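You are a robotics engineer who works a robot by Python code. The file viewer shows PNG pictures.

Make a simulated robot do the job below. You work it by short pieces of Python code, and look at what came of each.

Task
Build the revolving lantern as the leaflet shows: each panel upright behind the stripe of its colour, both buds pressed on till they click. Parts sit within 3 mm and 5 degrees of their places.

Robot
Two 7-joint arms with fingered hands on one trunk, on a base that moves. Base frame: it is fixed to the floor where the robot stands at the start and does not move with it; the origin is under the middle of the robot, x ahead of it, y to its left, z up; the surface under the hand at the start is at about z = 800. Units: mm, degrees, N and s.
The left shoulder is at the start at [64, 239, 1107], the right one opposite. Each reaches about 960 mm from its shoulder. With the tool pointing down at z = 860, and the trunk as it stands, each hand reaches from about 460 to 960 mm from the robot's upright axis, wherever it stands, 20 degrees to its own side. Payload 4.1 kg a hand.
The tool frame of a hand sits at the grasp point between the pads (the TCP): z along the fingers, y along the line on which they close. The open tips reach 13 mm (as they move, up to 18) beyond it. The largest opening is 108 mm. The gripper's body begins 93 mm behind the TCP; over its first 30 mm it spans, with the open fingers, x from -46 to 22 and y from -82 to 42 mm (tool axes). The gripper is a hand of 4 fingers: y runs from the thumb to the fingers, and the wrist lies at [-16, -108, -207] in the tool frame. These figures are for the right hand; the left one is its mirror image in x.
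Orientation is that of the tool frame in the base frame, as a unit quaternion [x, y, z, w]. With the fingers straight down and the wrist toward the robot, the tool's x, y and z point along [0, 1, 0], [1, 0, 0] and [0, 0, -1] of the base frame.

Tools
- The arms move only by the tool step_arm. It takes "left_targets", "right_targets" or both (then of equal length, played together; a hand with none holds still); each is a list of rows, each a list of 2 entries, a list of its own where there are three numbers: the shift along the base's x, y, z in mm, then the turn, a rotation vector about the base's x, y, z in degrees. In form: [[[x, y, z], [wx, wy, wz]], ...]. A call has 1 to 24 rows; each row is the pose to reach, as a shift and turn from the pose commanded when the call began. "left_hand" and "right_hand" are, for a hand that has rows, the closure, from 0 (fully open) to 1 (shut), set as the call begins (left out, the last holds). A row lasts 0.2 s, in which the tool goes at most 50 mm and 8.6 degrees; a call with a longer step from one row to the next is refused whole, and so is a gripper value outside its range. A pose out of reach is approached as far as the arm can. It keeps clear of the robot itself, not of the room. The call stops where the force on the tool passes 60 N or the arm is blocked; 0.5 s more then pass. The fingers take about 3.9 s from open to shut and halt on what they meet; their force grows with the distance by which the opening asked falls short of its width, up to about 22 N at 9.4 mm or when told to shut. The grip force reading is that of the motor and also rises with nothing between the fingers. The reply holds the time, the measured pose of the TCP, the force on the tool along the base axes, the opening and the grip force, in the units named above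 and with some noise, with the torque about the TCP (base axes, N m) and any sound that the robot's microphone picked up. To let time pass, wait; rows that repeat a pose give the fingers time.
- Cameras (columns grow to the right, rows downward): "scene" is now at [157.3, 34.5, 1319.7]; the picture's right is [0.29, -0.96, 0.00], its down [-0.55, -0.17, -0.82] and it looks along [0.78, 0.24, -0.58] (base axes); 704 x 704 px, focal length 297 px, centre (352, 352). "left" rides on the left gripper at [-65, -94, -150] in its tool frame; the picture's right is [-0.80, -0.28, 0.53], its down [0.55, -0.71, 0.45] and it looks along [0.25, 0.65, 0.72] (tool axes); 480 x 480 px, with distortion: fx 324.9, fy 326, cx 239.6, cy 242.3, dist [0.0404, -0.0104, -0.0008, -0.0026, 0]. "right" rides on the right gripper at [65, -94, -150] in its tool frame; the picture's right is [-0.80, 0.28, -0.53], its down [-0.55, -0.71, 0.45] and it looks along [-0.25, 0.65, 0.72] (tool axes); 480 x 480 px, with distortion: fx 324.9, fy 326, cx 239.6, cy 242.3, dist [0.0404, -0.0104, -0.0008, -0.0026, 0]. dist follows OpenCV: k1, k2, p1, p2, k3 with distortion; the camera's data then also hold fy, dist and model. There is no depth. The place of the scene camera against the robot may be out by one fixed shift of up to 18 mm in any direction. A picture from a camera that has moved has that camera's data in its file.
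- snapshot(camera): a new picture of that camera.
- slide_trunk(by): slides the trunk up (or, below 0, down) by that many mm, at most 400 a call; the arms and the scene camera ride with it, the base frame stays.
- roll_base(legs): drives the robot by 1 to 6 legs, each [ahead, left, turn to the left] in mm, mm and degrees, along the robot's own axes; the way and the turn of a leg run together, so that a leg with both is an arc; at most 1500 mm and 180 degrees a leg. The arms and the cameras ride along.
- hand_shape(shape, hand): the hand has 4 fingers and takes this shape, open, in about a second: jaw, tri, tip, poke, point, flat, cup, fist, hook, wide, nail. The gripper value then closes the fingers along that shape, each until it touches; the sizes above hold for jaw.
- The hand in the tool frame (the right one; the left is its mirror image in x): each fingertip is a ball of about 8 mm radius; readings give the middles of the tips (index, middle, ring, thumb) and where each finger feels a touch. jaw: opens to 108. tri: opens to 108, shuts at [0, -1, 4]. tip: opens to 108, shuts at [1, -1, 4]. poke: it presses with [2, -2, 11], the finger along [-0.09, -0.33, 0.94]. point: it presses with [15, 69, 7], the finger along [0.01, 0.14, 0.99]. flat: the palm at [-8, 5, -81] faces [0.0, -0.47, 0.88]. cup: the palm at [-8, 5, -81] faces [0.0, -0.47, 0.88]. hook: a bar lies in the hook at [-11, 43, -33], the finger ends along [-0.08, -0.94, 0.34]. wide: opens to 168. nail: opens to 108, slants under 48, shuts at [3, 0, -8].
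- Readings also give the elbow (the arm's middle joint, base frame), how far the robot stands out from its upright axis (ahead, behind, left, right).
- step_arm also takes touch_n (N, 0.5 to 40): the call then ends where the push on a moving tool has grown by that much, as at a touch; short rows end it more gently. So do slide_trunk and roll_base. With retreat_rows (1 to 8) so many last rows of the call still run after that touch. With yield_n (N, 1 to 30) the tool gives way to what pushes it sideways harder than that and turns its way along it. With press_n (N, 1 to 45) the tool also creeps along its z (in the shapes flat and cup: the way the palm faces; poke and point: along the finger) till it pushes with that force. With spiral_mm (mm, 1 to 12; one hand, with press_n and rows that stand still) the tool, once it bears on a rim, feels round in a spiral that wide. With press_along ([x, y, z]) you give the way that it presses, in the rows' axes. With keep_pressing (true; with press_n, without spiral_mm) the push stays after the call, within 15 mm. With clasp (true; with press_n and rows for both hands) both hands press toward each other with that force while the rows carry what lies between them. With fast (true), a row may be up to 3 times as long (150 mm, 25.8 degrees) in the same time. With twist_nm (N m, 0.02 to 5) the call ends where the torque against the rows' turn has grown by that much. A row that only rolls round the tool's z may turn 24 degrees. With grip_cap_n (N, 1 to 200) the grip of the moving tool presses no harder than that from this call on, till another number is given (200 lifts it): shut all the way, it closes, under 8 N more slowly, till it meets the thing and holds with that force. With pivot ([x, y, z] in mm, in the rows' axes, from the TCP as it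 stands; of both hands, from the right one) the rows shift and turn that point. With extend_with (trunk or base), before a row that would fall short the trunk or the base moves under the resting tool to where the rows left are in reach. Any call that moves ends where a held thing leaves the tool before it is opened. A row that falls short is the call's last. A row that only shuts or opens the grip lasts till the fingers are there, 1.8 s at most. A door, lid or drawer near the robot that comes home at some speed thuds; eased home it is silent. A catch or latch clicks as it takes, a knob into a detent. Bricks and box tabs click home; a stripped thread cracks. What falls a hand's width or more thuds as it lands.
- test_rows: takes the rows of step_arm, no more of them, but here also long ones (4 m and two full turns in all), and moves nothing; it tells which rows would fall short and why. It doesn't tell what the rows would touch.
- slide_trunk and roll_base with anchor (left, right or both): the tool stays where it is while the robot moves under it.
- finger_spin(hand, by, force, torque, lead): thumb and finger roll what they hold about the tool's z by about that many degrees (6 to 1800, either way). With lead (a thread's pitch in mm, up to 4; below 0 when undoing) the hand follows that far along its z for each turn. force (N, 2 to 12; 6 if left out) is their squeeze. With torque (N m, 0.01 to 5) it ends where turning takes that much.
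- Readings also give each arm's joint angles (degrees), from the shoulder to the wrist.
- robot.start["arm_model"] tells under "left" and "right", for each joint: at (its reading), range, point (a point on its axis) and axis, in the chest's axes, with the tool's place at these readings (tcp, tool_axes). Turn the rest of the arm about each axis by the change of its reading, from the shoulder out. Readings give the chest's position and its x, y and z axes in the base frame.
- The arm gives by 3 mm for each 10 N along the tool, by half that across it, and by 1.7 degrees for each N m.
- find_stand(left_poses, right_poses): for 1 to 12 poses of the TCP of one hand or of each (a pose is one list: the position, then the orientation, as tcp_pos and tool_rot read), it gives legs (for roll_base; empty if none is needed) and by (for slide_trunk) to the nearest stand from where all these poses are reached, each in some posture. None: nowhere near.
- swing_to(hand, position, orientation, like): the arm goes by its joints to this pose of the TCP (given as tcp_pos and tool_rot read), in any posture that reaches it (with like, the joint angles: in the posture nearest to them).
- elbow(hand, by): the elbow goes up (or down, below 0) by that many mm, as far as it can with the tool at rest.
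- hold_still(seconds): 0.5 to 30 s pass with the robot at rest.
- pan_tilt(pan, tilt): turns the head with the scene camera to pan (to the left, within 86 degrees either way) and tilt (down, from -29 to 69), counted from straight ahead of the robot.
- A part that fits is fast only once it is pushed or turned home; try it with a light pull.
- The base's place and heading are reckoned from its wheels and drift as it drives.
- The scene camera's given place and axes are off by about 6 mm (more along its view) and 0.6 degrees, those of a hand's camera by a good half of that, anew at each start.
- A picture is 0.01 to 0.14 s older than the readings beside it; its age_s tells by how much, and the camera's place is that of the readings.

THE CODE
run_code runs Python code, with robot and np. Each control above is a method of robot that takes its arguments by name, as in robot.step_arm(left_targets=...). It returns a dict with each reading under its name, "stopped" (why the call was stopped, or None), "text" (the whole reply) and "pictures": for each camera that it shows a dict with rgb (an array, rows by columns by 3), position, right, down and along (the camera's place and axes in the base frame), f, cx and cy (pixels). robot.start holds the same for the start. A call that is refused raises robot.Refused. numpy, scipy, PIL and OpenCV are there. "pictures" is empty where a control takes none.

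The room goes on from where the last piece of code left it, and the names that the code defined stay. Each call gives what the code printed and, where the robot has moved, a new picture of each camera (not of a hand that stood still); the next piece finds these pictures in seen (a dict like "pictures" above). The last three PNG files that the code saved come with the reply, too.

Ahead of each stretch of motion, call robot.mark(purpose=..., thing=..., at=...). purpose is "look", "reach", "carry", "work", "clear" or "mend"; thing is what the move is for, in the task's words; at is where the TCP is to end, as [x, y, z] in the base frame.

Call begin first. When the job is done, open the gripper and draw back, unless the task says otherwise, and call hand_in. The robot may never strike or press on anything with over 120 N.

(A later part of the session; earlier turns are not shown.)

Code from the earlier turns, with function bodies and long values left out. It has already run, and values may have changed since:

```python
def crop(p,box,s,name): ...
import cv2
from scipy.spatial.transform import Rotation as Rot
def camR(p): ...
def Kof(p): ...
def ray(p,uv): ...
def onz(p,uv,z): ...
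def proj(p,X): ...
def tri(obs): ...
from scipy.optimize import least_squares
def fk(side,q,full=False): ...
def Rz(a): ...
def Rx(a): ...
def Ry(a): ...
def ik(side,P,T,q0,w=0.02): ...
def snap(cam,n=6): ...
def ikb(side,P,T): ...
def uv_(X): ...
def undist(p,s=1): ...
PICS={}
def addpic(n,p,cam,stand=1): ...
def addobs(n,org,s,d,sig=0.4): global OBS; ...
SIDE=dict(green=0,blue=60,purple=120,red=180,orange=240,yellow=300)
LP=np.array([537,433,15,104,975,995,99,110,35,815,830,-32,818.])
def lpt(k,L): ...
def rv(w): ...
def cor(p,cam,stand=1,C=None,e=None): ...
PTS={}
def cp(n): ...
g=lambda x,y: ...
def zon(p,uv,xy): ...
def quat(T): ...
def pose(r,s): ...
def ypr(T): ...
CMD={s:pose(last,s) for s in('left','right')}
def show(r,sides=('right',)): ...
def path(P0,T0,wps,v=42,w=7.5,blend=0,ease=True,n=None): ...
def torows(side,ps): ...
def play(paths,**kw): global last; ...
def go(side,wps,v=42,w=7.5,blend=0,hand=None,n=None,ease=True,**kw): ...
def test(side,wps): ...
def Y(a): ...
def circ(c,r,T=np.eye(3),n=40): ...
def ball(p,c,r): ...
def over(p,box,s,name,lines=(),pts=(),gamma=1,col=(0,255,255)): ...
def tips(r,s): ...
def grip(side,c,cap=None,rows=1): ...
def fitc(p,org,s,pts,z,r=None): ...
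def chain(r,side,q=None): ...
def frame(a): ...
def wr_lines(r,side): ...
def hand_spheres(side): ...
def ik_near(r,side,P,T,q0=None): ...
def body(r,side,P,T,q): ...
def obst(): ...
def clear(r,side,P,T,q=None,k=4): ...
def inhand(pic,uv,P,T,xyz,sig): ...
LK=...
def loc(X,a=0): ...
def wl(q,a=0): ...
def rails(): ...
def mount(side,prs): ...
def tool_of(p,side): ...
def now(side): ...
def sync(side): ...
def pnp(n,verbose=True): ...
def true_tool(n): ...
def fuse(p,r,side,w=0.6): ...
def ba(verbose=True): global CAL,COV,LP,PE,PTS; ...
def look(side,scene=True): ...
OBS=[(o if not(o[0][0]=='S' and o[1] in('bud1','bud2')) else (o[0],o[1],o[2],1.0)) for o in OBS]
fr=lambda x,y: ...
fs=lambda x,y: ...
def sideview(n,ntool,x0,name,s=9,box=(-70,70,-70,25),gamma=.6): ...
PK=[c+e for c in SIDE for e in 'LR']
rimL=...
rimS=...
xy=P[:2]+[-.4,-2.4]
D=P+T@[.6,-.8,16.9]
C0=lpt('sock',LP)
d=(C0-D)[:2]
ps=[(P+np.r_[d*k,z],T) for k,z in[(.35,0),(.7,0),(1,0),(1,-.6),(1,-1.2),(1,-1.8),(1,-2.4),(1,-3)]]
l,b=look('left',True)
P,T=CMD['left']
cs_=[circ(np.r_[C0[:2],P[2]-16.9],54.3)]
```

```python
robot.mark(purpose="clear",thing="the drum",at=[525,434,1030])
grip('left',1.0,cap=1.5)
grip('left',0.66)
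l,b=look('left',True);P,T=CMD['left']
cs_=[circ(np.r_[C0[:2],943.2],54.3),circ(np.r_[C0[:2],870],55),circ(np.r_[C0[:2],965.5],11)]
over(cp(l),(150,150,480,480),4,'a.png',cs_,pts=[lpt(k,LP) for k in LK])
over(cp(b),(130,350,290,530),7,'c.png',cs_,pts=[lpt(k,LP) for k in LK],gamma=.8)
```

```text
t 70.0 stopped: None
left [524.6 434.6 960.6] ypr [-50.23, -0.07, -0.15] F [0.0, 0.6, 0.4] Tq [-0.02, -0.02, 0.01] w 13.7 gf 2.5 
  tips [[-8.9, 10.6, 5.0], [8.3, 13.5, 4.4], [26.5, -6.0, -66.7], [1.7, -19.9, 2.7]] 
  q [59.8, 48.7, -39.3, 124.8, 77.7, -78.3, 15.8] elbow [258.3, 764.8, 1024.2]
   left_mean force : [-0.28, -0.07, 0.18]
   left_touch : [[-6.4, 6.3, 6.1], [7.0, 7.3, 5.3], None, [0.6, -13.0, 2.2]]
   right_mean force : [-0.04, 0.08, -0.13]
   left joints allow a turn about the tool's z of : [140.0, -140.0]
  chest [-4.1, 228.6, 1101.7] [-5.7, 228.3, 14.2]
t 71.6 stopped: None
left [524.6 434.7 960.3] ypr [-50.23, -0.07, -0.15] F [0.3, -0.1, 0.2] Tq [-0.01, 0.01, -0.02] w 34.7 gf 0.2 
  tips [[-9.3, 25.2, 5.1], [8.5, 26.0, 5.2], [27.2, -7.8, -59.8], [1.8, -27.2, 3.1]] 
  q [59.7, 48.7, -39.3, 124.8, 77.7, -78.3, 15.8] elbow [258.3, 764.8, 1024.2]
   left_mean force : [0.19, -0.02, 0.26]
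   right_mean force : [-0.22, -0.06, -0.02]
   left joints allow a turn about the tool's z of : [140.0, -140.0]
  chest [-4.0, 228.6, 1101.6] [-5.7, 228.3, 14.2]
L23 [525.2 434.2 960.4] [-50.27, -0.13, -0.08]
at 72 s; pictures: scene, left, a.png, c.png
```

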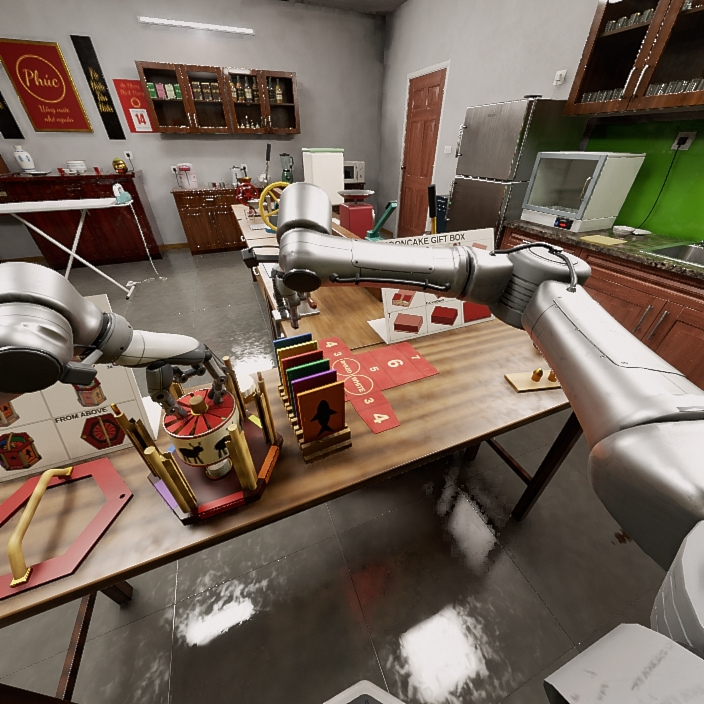

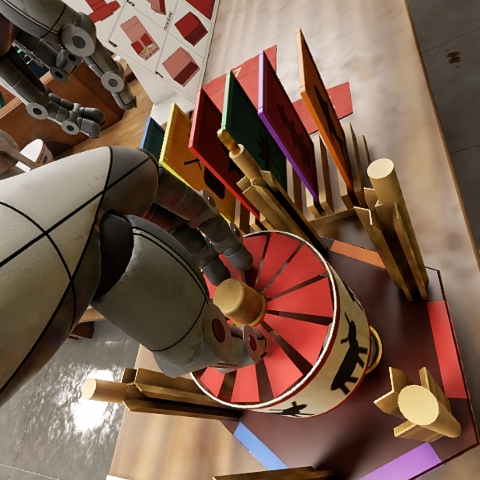

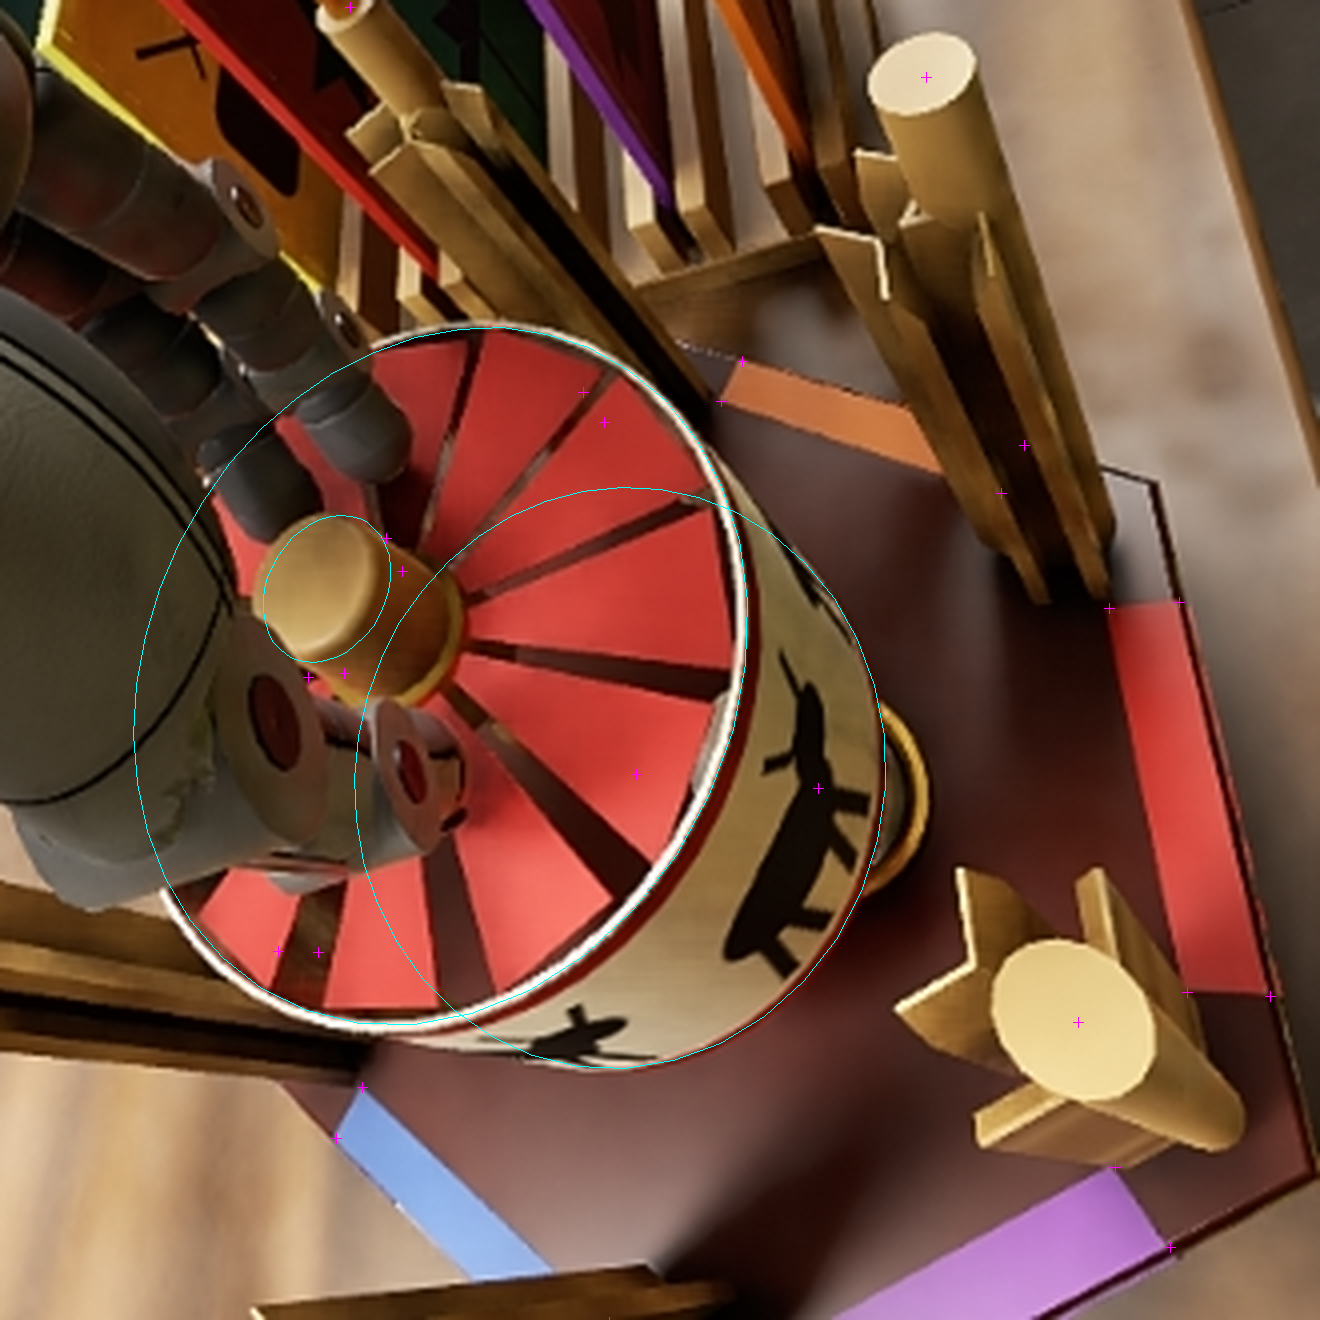

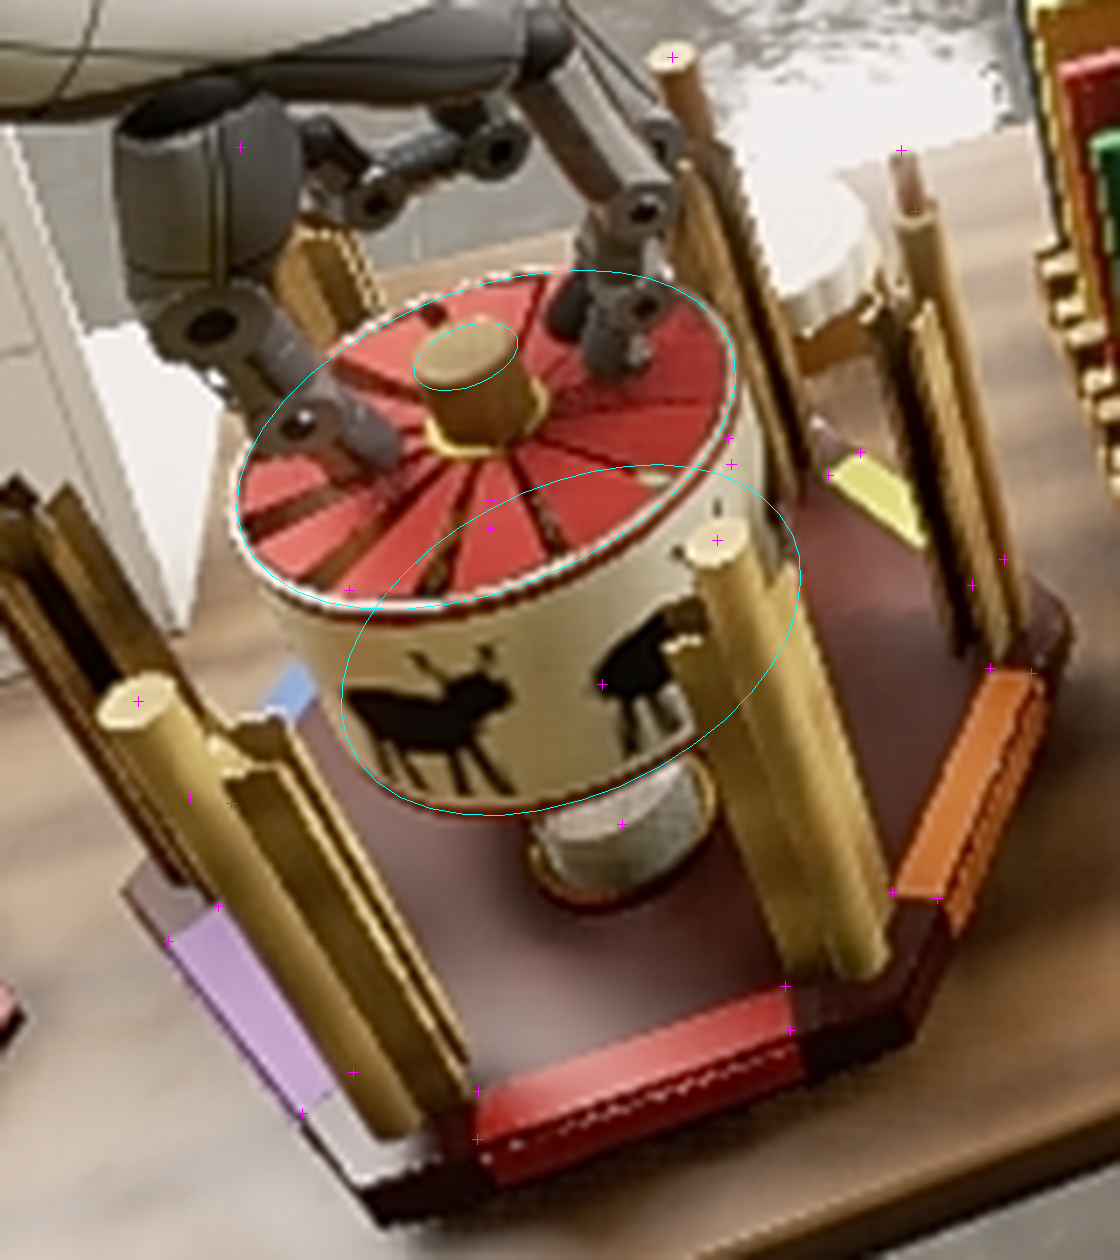

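```python
def ptop(c):
    d=PTS[c+'L']-PTS[c+'R'];return (PTS[c+'L']+PTS[c+'R'])/2,np.degrees(np.arctan2(d[1],d[0]))-90,np.linalg.norm(d)
for c in SIDE: print(c,ptop(c))
RY=16.9
def pgrasp(c,bias=1.5):
    M=ptop(c)[0];T=Y(RY);g=M+T@[0,bias,0];g[2]=954.5;return g,T
def test2(paths): print(robot.test_rows(**{s+'_targets':torows(s,p) for s,p in paths.items()})['text'].split('\n')[0])
look('right',False)
g,T=pgrasp('blue');P0,T0=CMD['left']
pl=path(P0,T0,[(P0+[0,0,72],T0),([440,720,1040],Y(-50))],36,7.5,10);print(np.array([p[0] for p in pl]))
pr=path(*CMD['right'],[(g+[0,0,28],T),(g,T)],n=len(pl))
test2({'left':pl,'right':pr})
robot.mark(purpose="reach",thing="the blue panel",at=g.tolist())
play({'left':pl,'right':pr},right_hand=0.88)
a,l,b=look(('right','left'),True);P,T=CMD['right']
def rect(M,T,h=150,w=84.5,t=0): return np.array([M+T@[x,t,z] for x,z in[(w/2,0),(-w/2,0),(-w/2,h),(w/2,h),(w/2,0)]])
over(cp(a),(60,180,360,480),4,'a.png',[rect(P+T@[0,-.5,-7.5],T)],pts=[PTS[k] for k in PK])
over(cp(l),(140,0,440,260),4.5,'b.png',cs_,pts=[lpt(k,LP) for k in LK]+[PTS[k] for k in PK])
```

```text
green (array([601.6, 255.2, 961.9]), np.float64(16.78762590744053), np.float64(84.51280872674495))
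blue (array([704.5, 286.8, 962.3]), np.float64(17.68359609791402), np.float64(85.70042268611532))
purple (array([566.6, 244.3, 962. ]), np.float64(16.657131930683178), np.float64(84.22006347401957))
red (array([635.1, 265.7, 962.1]), np.float64(17.095454948878825), np.float64(84.66709761871913))
orange (array([532.5, 233.8, 961.8]), np.float64(16.70395914957257), np.float64(84.39256436561502))
yellow (array([669.9, 276.2, 962.2]), np.float64(16.79749131908258), np.float64(84.67035056949017))
R24 [ 704.7  286.6 1010.7] [17.51, -0.1, -0.23]
[[ 525.2  434.2  979.1]
 [ 525.2  434.3 1012.9]
 [ 520.9  448.5 1032.4]
 [ 511.3  480.8 1033.6]
 [ 501.6  513.3 1034.5]
 [ 491.9  545.9 1035.4]
 [ 482.2  578.4 1036.2]
 [ 472.5  611.  1037.1]
 [ 462.8  643.5 1038. ]
 [ 453.1  676.1 1038.8]
 [ 443.4  708.6 1039.7]
 [ 440.   720.  1040. ]]
every row is in reach
t 74.5 stopped: None
left [ 439.1  721.6 1039.1] ypr [-49.76, -0.33, 0.24] F [-0.1, 0.5, 0.9] Tq [-0.03, -0.02, 0.01] w 34.7 gf 0.0 
  tips [[-9.3, 25.2, 5.1], [8.5, 26.0, 5.2], [27.2, -7.8, -59.8], [1.8, -27.2, 3.1]] 
  q [42.5, 79.4, -10.4, 111.2, 111.4, -84.3, -20.6] elbow [71.9, 858.0, 1099.1]
right [704.7 287.5 954.4] ypr [17.09, -0.14, -0.18] F [0.1, 0.5, 0.1] Tq [-0.02, 0.02, -0.01] w 13.4 gf 0.1 
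  tips [[8.9, 14.2, 3.6], [-9.3, 15.0, 3.3], [-26.8, -7.8, -59.1], [0.2, -14.5, 3.8]] 
  q [75.7, 49.5, -64.6, 108.8, 53.5, -81.8, 72.2] elbow [504.7, -85.8, 1104.8]
   left joints allow a turn about the tool's z of : [150.0, -180.0]
   right joints allow a turn about the tool's z of : [140.0, -150.0]
  chest [-4.2, 230.0, 1102.3] [-5.7, 228.3, 14.2]
R25 [704.3 287.8 953.7] [17.07, -0.09, -0.2]
L25 [ 440.2  721.1 1039.5] [-49.78, -0.3, 0.28]
at 74 s; pictures: scene, right, left, a.png, b.png
```

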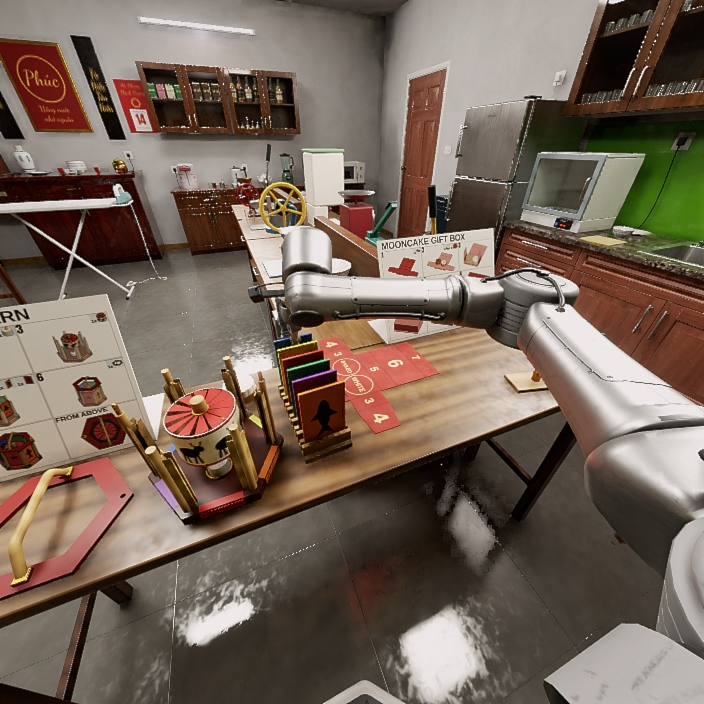

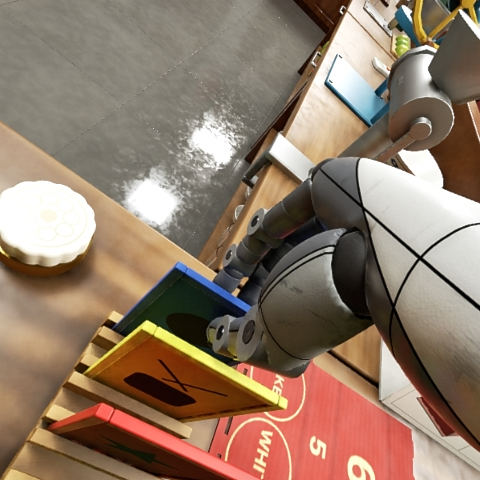

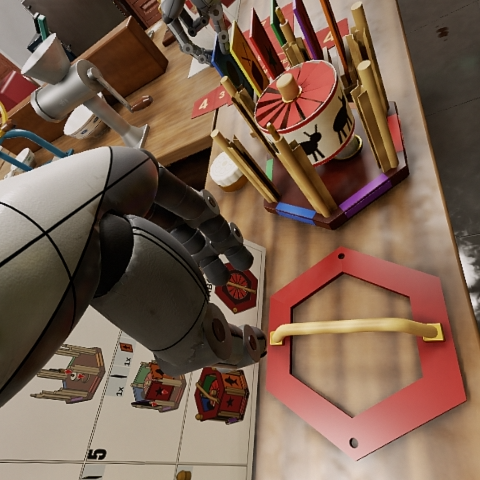

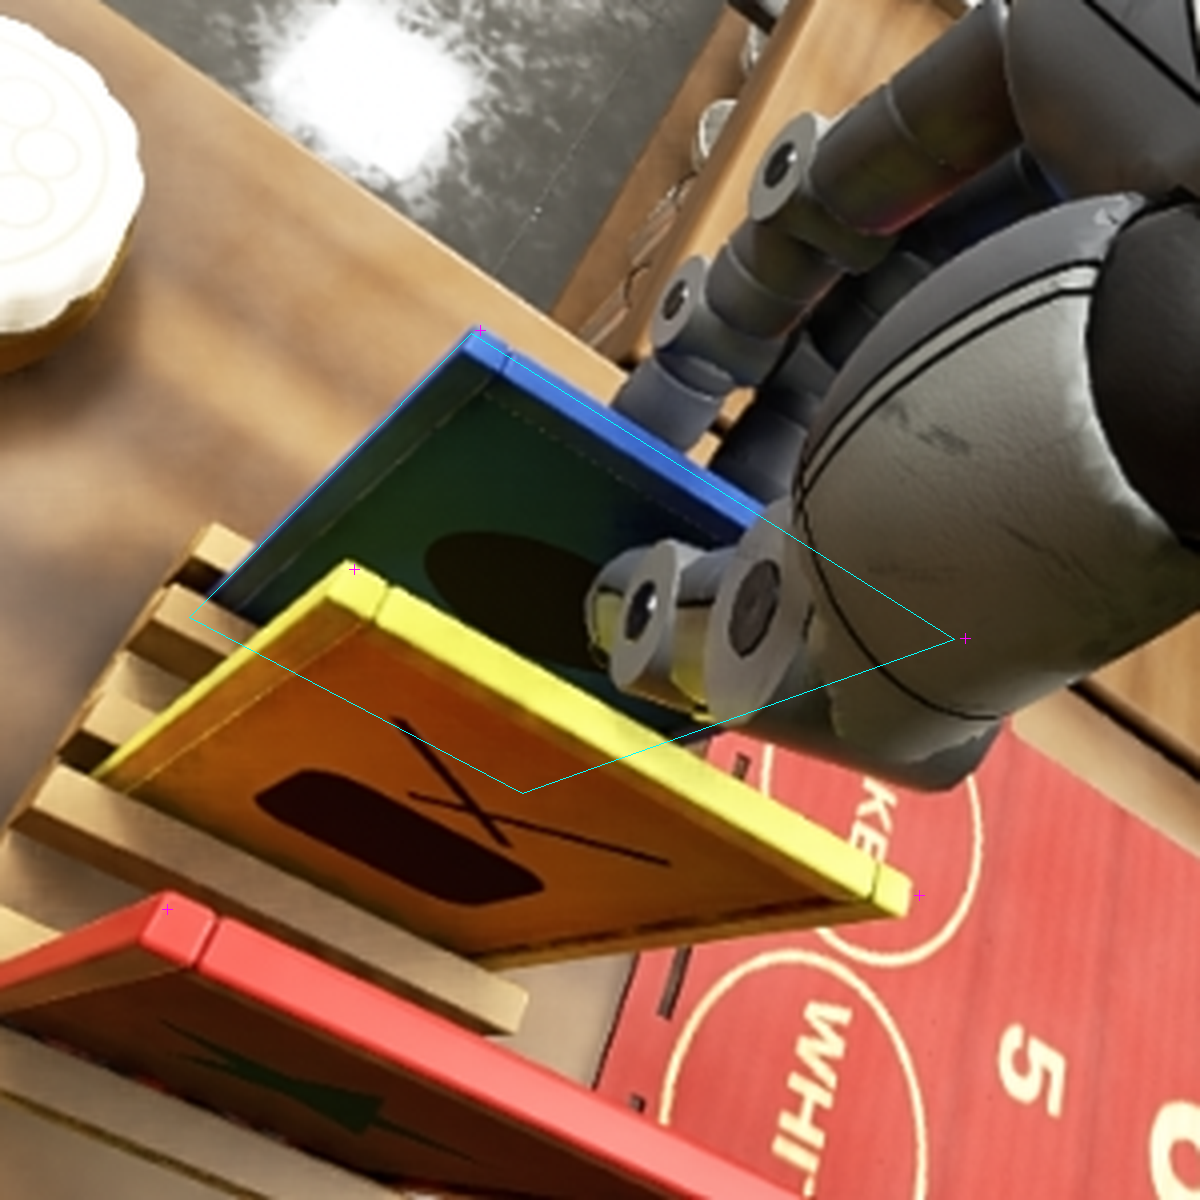

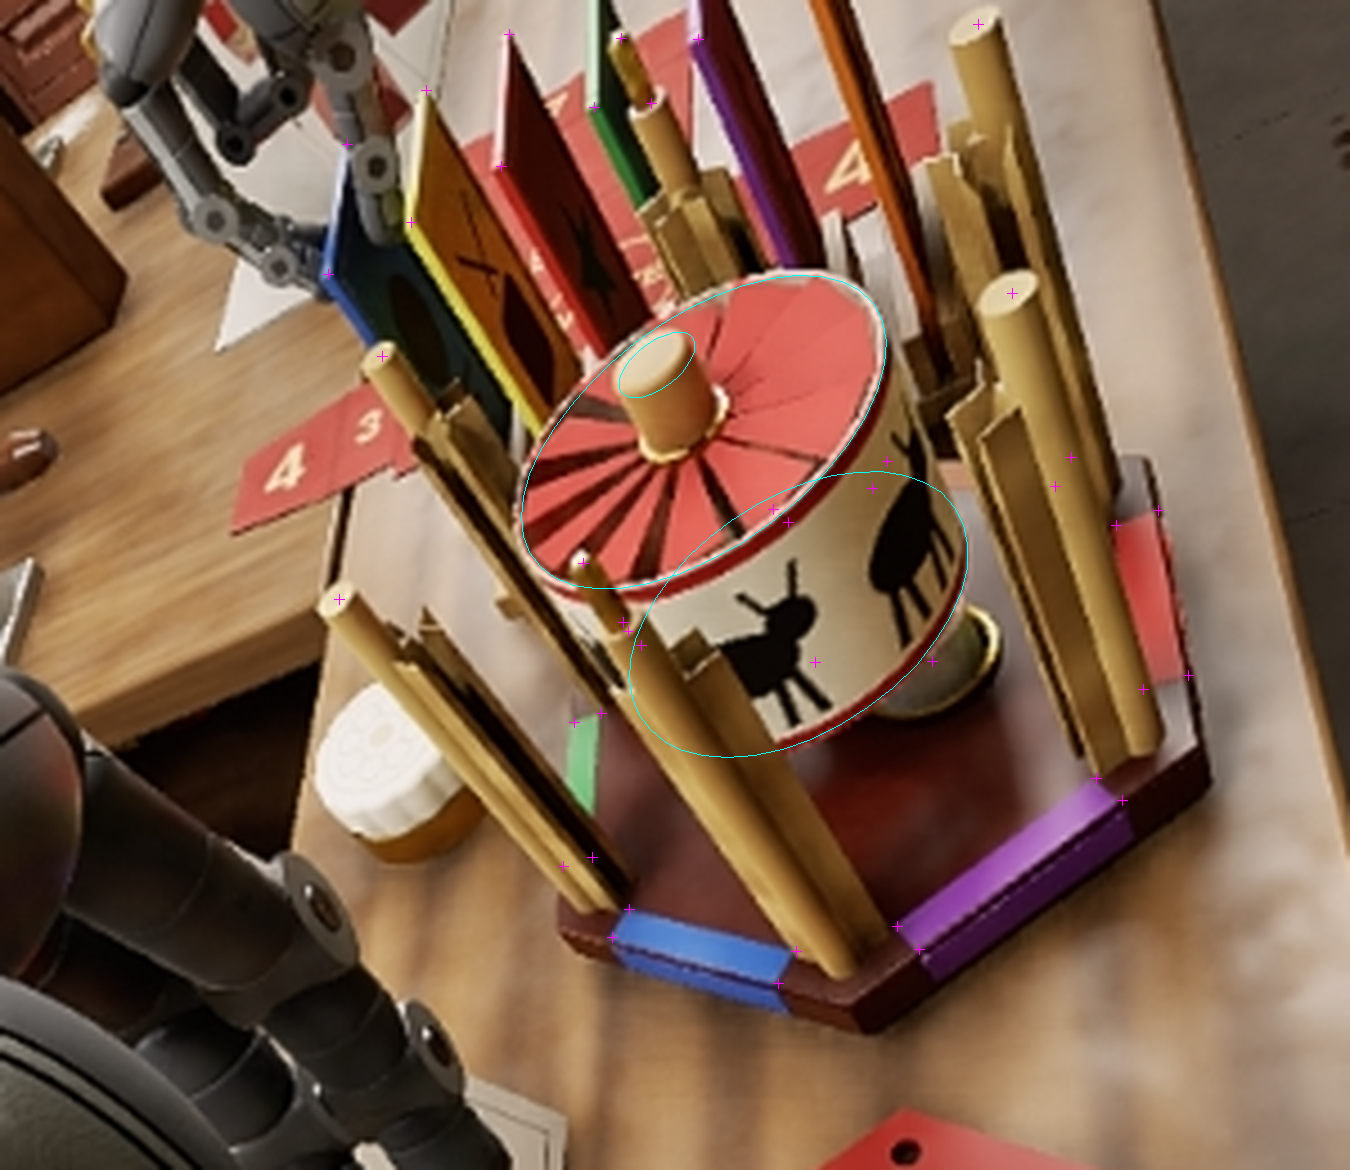

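```python
addobs('R25',(60,180),4,{'blueL':(468,337),'yellowL':(340,577),'yellowR':(908,898),'redL':(150,917)},.6)
addobs('L25',(140,0),4.5,{'P210':(976,26),'P150':(1009,293),'P30':(337,599),'P330':(381,357),'blue_i-':(626,909),'blue_o-':(610,938),'blue_i+':(794,951),'blue_o+':(777,984),'purple_i-':(895,927),'purple_o-':(918,952),'purple_i+':(1096,779),'purple_o+':(1121,803),'yellowL':(411,222),'yellowR':(426,90),'redL':(500,167),'redR':(508,34),'greenL':(593,108),'purpleL':(696,39),'blueL':(327,273),'holeR':(905,1152)})
grip('right',1.0,cap=12,rows=2)
a,b=look('right',True);P,T=CMD['right']
over(cp(a),(60,180,360,480),4,'a.png',[rect(P+T@[0,-.5,-7.5],T)],pts=[PTS[k] for k in PK])
ba(['R25','L25','R17'])
for c in SIDE: print(c,ptop(c))
c=cp('R25');print('thick',np.linalg.norm(onz(c,(60+392/4,180+585/4),962)-onz(c,(60+373/4,180+622/4),962)),np.linalg.norm(onz(c,(60+220/4,180+914/4),962)-onz(c,(60+192/4,180+970/4),962)))
```

```text
t 76.2 stopped: None
right [705.1 287.  954.4] ypr [17.09, -0.14, -0.18] F [0.0, -0.1, 0.4] Tq [0.0, 0.0, -0.02] w 1.4 gf 12.7 
  tips [[10.2, 6.4, 4.3], [-9.8, 6.9, 4.4], [-27.4, -7.1, -67.4], [1.5, -9.7, 3.6]] 
  q [75.7, 49.6, -64.6, 108.8, 53.5, -81.8, 72.1] elbow [504.7, -85.8, 1104.8]
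   left_mean force : [0.2, 0.03, -0.05]
   right_mean force : [0.15, -0.03, 0.01]
   right_touch : [[9.5, 1.6, 4.1], [-10.1, 2.1, 3.2], None, [1.2, -2.8, 3.1]]
   right joints allow a turn about the tool's z of : [140.0, -150.0]
  chest [-4.2, 230.1, 1102.2] [-5.7, 228.3, 14.2]
R26 [704.7 287.3 953.7] [17.06, -0.1, -0.21]
R17 5 rms 0.22 [0.07, 0.33, 0.15, 0.01, -0.01, 0.01] []
R25 4 rms 0.21 [0.74, -0.38, 0.75, -0.01, -0.04, -0.02] []
L25 20 rms 0.19 [-0.24, -0.15, -0.16, -0.03, 0.03, 0.02] []
scene [-3.52, 1.15, 3.88, 0.2, -0.03, 0.12] [1.06, 3.21, 2.45, 0.06, 0.06, 0.05]
left [1.57, 5.08, -5.62, -0.0, 0.12, 0.11] [0.84, 0.77, 1.1, 0.06, 0.06, 0.06]
right [1.17, -0.29, -2.96, -0.07, -0.02, -0.03] [0.75, 0.69, 1.08, 0.05, 0.06, 0.06]
{'cx': (524.55, 0.39), 'cy': (435.48, 0.4), 'yaw': (14.14, 0.06), 'Rp': (103.35, 0.14), 'zpost': (976.13, 1.39), 'zpeg': (995.21, 1.39), 'ai': (90.47, 0.12), 'ao': (102.25, 0.14), 'h': (34.12, 0.06), 'zs': (825.07, 1.43), 'zsock': (846.13, 1.48), 'rx': (-32.75, 0.51), 'zring': (829.57, 1.83)}
green (array([601.6, 255.4, 961.8]), np.float64(16.777115250675664), np.float64(84.47455229080344))
blue (array([704.2, 286.9, 962.3]), np.float64(17.89254527790939), np.float64(85.62090806006007))
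purple (array([566.5, 244.6, 962. ]), np.float64(16.677031425566142), np.float64(84.20427561627085))
red (array([634.9, 266. , 962. ]), np.float64(17.09249945002685), np.float64(84.6098896566541))
orange (array([532.4, 234. , 961.8]), np.float64(16.70931828046369), np.float64(84.36150499725734))
yellow (array([669.7, 276.4, 962.2]), np.float64(16.92510949327753), np.float64(84.57901130442006))
thick 4.732033739311959 4.9254110649048455
at 76 s; pictures: scene, right, a.png
```

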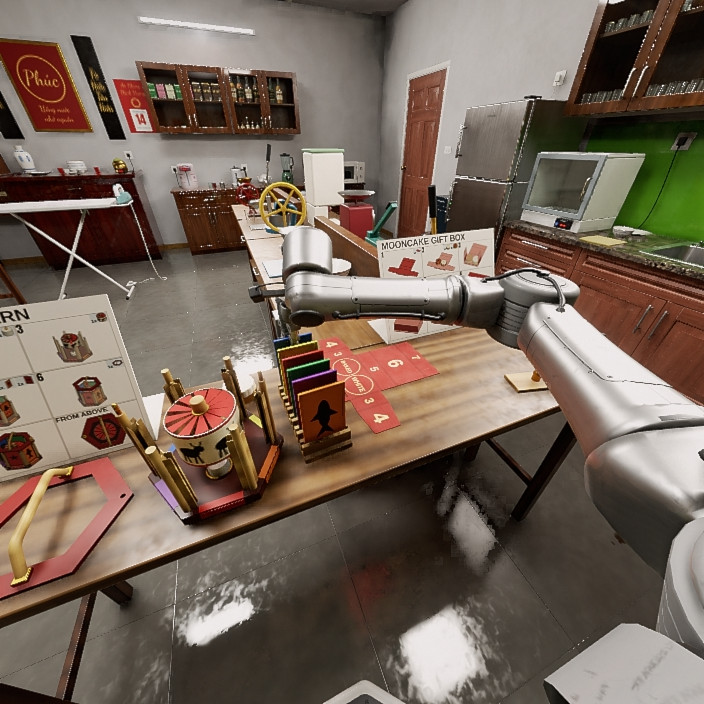

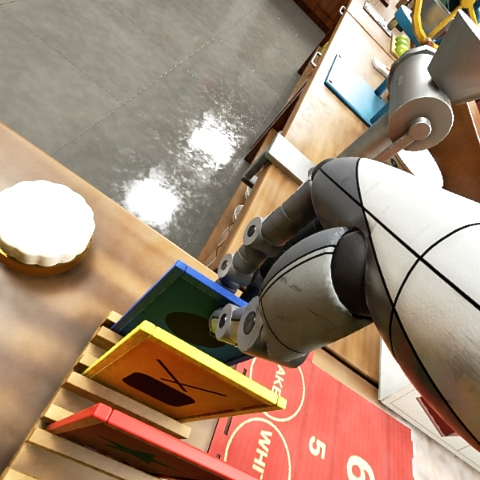

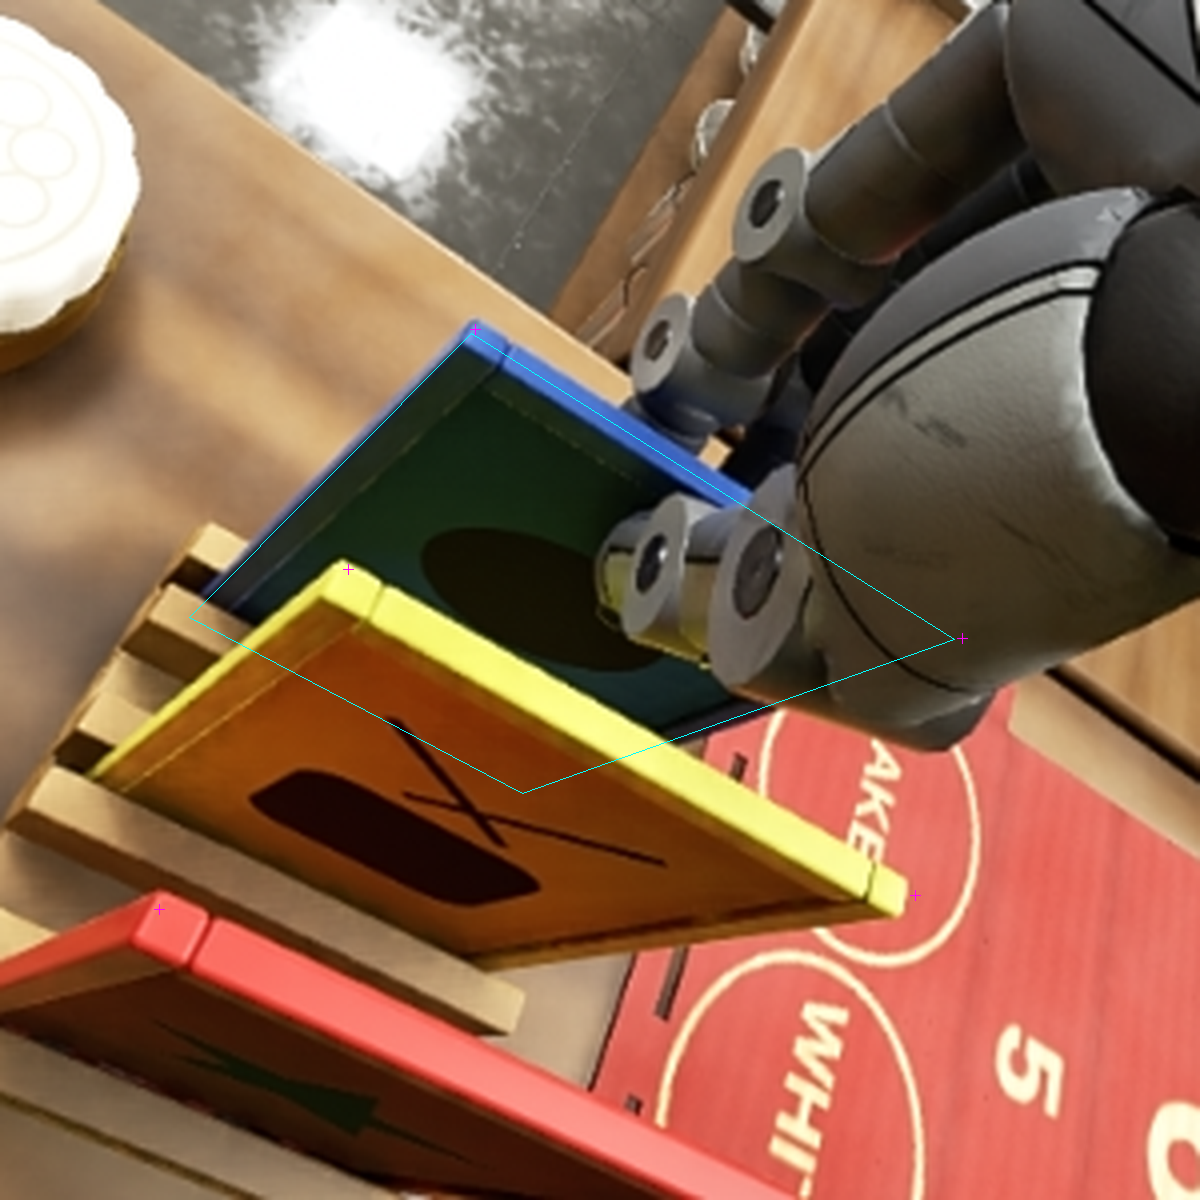

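```python
AP=85.0
HY=dict(blue=60,green=0,yellow=-60,purple=-60,orange=60,red=0)
def slot(c,z): return wl([AP,0,z],SIDE[c]),Y(LP[2]+HY[c])
def carry(c,zc=1155,zh=1150,dry=False,off=(0,0,0)):
    P,T=CMD['right'];G,TG=slot(c,zc);G=G+TG@np.array(off,float)
    robot.mark(purpose="carry",thing="the %s panel"%c,at=[G[0],G[1],968])
    ps=[(P+[0,0,z],T) for z in(8,22,44)]
    wps=[(np.r_[P[:2],zc-8],T),(G,TG)]+([(np.r_[G[:2],zh],TG)] if zh<zc else [])
    q=path(P+[0,0,44],T,wps,36,7,12)
    ps+=q
    if dry: test2({'right':ps});test('right',wps+[(np.r_[G[:2],965],TG)]);print(np.array([np.r_[p,ypr(t)[0]] for p,t in ps]));return
    play({'right':ps})
def views(c,a,l,b,lines,s=(5,7,6)):
    G,TG=slot(c,952);X=np.vstack(lines+[np.array([G+TG@[x,0,25] for x in(-60,60)])])
    for n,fn,sc in zip((a,l,b),('a.png','b.png','c.png'),s):
        q=cp(n);uv=proj(q,X);W=q['rgb'].shape[0];lo=np.clip(uv.min(0)-12,0,W).astype(int);hi=np.clip(uv.max(0)+12,0,W).astype(int)
        sc=min(10,int(1250/max(hi-lo)));VW[n]=(tuple(int(x) for x in lo),sc);print(n,VW[n])
        over(q,(*lo,*hi),sc,fn,lines,pts=[lpt(k,LP) for k in LK],gamma=.75)
VW={}
carry('blue')
a,l,b=look(('right','left'),True);P,T=CMD['right']
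views('blue',a,l,b,[rect(P+T@[0,-.5,-7.8],T)])
```

```text
t 80.1 stopped: None
right [ 549.6  516.8 1150. ] ypr [74.13, -0.2, 0.26] F [0.2, 0.6, 0.4] Tq [0.01, 0.0, 0.01] w 0.2 gf 11.7 
  tips [[10.2, 6.4, 4.3], [-9.8, 6.9, 4.4], [-26.9, -4.6, -70.6], [1.5, -9.7, 3.6]] 
  q [98.4, 27.6, -51.2, 91.3, 85.4, -79.0, 26.7] elbow [503.4, 95.5, 1212.2]
   right_touch : [[10.2, 2.3, 3.6], [-9.7, 1.8, 4.2], None, [1.0, -3.3, 3.1]]
   right joints allow a turn about the tool's z of : [120.0, -80.0]
  chest [-3.3, 229.8, 1102.0] [-5.7, 228.3, 14.2]
R27 [ 549.4  517.  1150. ] [74.13, -0.16, 0.24]
L27 [ 439.7  719.9 1040.1] [-49.78, -0.22, 0.29]
R27 ((58, 251), 4)
L27 ((78, 0), 5)
S27 ((49, 260), 6)
at 80 s; pictures: scene, right, a.png, b.png, c.png
```

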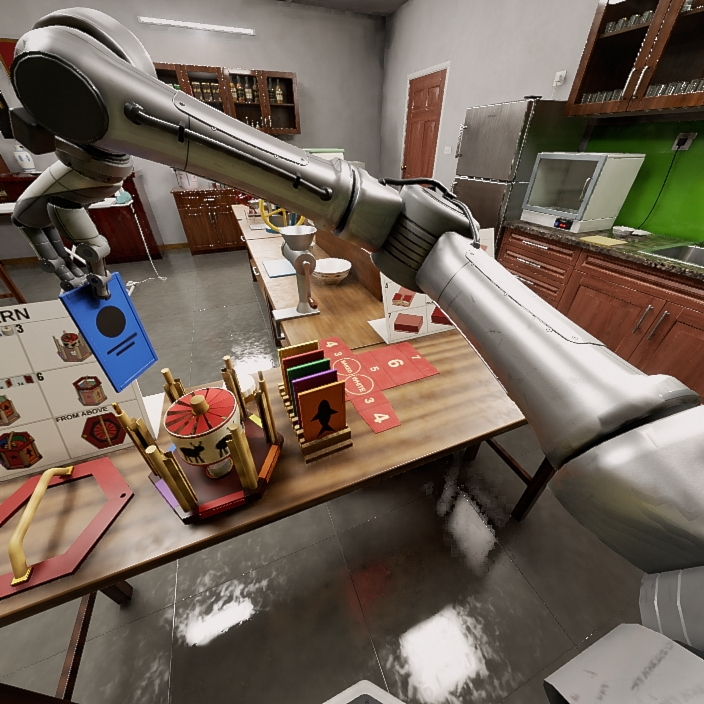

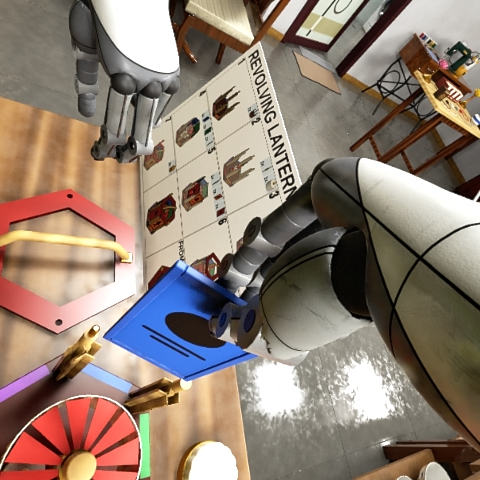

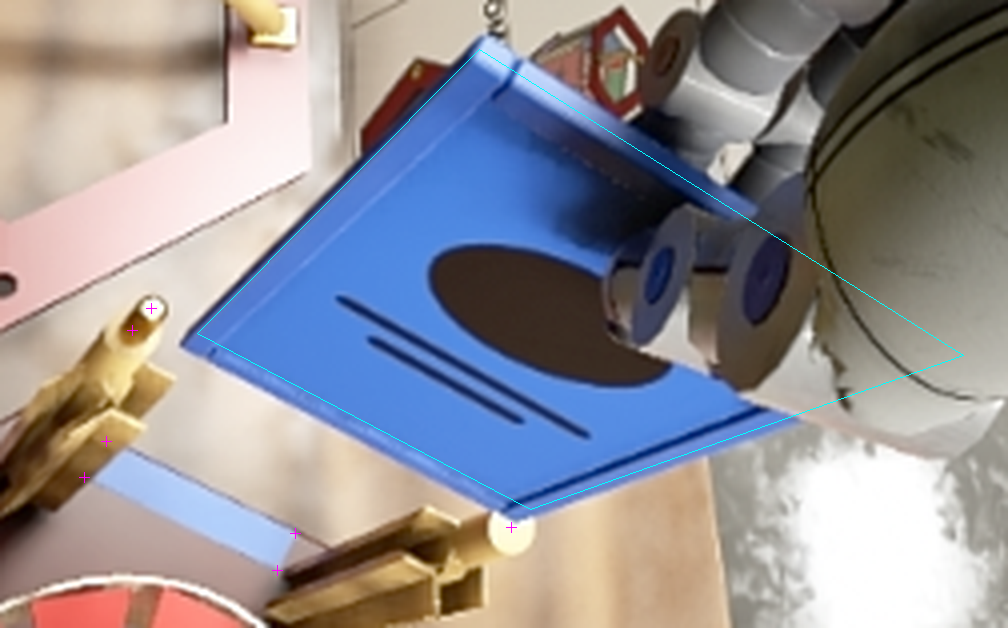

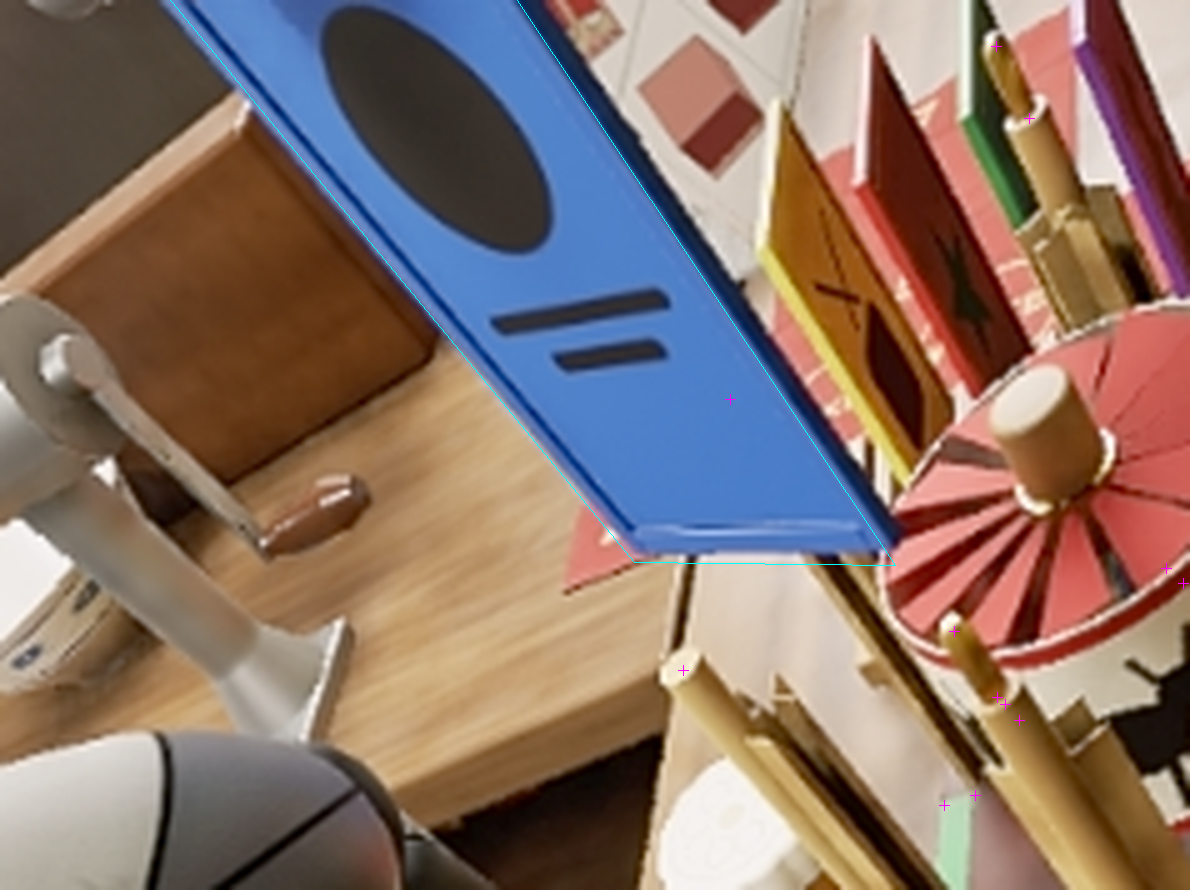

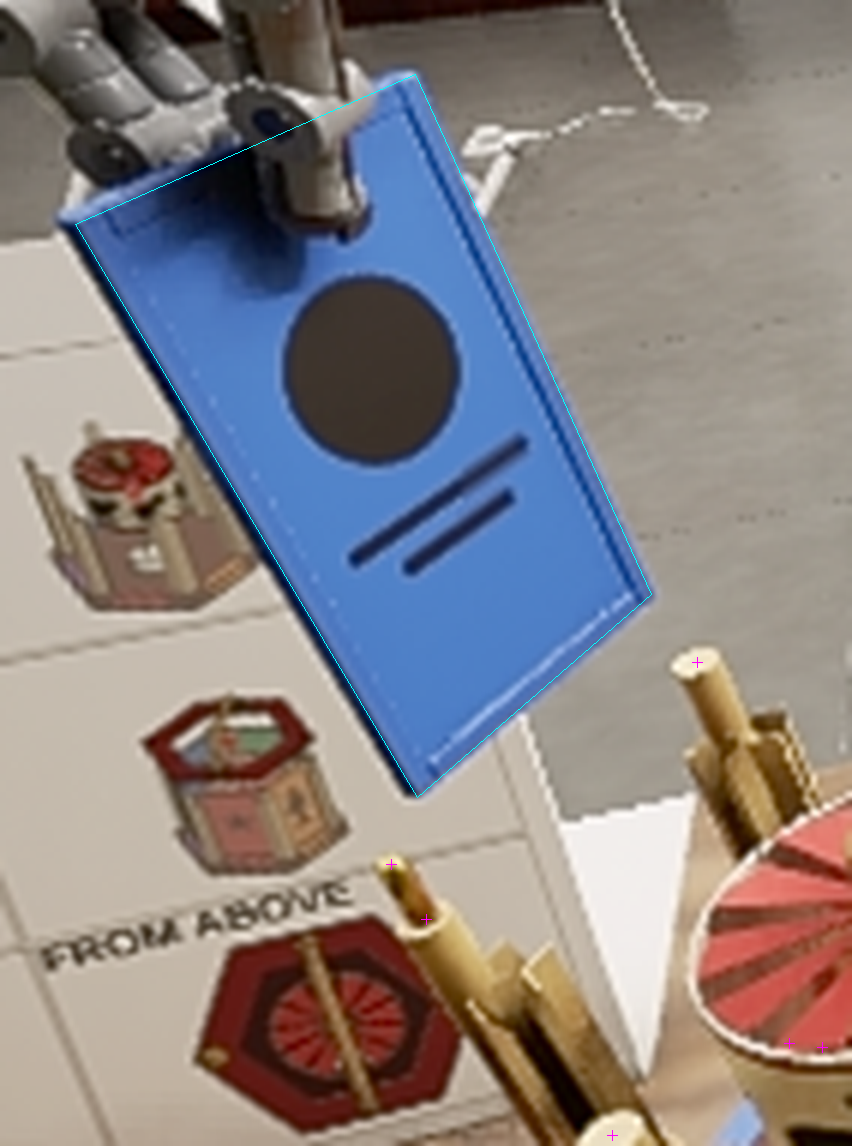

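```python
def track(ref,new,keys=None,thr=9):
    global OBS
    ob=[o for o in OBS if o[0]==ref and (lpt(o[1],LP) is not None or o[1] in('holeR','holeL'))]
    X=np.array([PTS[o[1]] if o[1] in PTS else lpt(o[1],LP) for o in ob])
    p0=(proj(cp(ref),X)-.5).astype(np.float32);p1=(proj(cp(new),X)-.5).astype(np.float32)
    g0,g1=[cv2.cvtColor(PICS[n]['p']['rgb'],cv2.COLOR_RGB2GRAY) for n in(ref,new)]
    out={}
    for o,a_,b_ in zip(ob,p0,p1):
        t=cv2.resize(cv2.getRectSubPix(g0,(9,9),tuple(map(float,a_)),patchType=cv2.CV_32F),None,fx=5,fy=5,interpolation=cv2.INTER_CUBIC)
        w=cv2.resize(cv2.getRectSubPix(g1,(17,17),tuple(map(float,b_)),patchType=cv2.CV_32F),None,fx=5,fy=5,interpolation=cv2.INTER_CUBIC)
        m=cv2.matchTemplate(w,t,cv2.TM_CCOEFF_NORMED);_,v,_,xy=cv2.minMaxLoc(m)
        if v>.93: out[o[1]]=b_+.5+(np.array(xy)-20)/5
    addobs(new,(0,0),1,out,.3);print('tracked',len(out),'of',len(ob),end=' ');pnp(new)
PW,PH,PT=84.5,149.0,4.9
def corner(k,M,T,h=None): return M+T@[PW/2*(1 if k[0]=='+' else -1),PT/2*{'+':1,'-':-1,'0':0}[k[1]],0 if k[2]=='t' else (h or PH)]
def box(M,T,h=None): return [rect(M,T,h or PH,PW,t) for t in(-PT/2,PT/2)]
def fitpanel(a,obs,hfree=False):
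    P,T=true_tool(a);cs={n:cp(n) for n in obs}
    def f(x,rep=False):
        Tp=T@rv(x[3:6]);M=P+T@x[:3];o=[(x[:3]-[0,-.4,-7.8])/[1.5,.8,1.2],x[3:6]/3,[(x[6]-PH)/(3 if hfree else .2)]]
        for n,d in obs.items():
            org,s=VW[n]
            for k,uv in d.items():
                e=proj(cs[n],corner(k,M,Tp,x[6]))[0]-(np.array(org)+np.array(uv)/s);o.append(e/.5)
                if rep: print(n,k,e,end='; ')
        return np.concatenate(o)
    x=least_squares(f,np.r_[0,-.4,-7.8,0,0,0,PH]).x;f(x,True);print('\nin hand',np.round(x,2).tolist())
    return x
def pstate(c,P,T,x):
    Tp=T@rv(x[3:6]);M=P+T@x[:3];G,TG=slot(c,0)
    print('top',TG.T@(M-G)*[1,1,-1],'bottom',TG.T@(M+Tp@[0,0,x[6]]-G)*[1,1,-1],'rot',np.round(np.degrees(Rot.from_matrix(TG.T@Tp).as_rotvec()),2).tolist())
def tool_for(c,x,zb,d=(0,0)):
    G,TG=slot(c,zb+x[6]);G=G+TG@[d[0],d[1],0];T=TG@rv(x[3:6]).T;return G-T@x[:3],T
addobs('R27',*VW['R27'],{'pegL':(152,309),'P30':(510,531),'blue_i-':(279,571),'blue_o-':(296,534)});addobs('R27',(0,0),1,{'holeR':(59.2,322.3),'holeL':(70.2,196.2)},.6);pnp('R27')
track('L25','L27')
X=fitpanel('R27',{'R27':{'+-b':(180,346),'--b':(516,521),'++t':(487,33)},'L27':{'-+b':(636,554),'++b':(890,551)},'S27':{'+-b':(420,797),'++b':(403,790),'--b':(653,593),'++t':(57,214),'--t':(420,75)}},True)
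P,T=true_tool('R27');pstate('blue',P,T,X)
views('blue','R27','L27','S27',box(P+T@X[:3],T@rv(X[3:6]),X[6]))
c=cp('R27')
for uv in[(176,380),(146,427),(428,506),(403,551)]: print(loc(onz(c,(58+uv[0]/4,251+uv[1]/4),952.5),60))
for k,a_ in [('g210oi',240),('g150pi',120),('g150po',120)]: print(k,loc(PTS[k],a_))
```

```text
R27 pnp [0.08, 0.46, 0.6, -0.04, 0.05, 0.02] rms 0.34
tracked 11 of 13 L27 pnp [0.72, -0.51, -0.69, 0.06, 0.13, 0.07] rms 0.12
R27 +-b [-0.2 -0.3]; R27 --b [0.5 0.3]; R27 ++t [ 0.2 -0. ]; L27 -+b [-0.9  0. ]; L27 ++b [ 0.7 -0.1]; S27 +-b [-0.1 -0.1]; S27 ++b [-0.3  0.7]; S27 --b [0.4 0.3]; S27 ++t [0.1 0.5]; S27 --t [ 0.1 -0.2]; 
in hand [0.29, -0.61, -8.36, 0.66, 0.77, -0.29, 148.4]
top [  -1.1   -0.1 1158.9] bottom [   1.5   -1.5 1010.5] rot [0.55, 1.04, -0.3]
R27 ((58, 247), 4)
L27 ((75, 0), 5)
S27 ((46, 260), 6)
[ 91.4  36.  952.5]
[ 79.   36.1 952.5]
[ 92.1 -36.  952.5]
[ 80.  -34.8 952.5]
g210oi [ 78.4 -36.2 953.1]
g150pi [ 78.4  35.9 952.5]
g150po [ 90.1  36.4 953.4]
at 80 s; pictures: a.png, b.png, c.png
```

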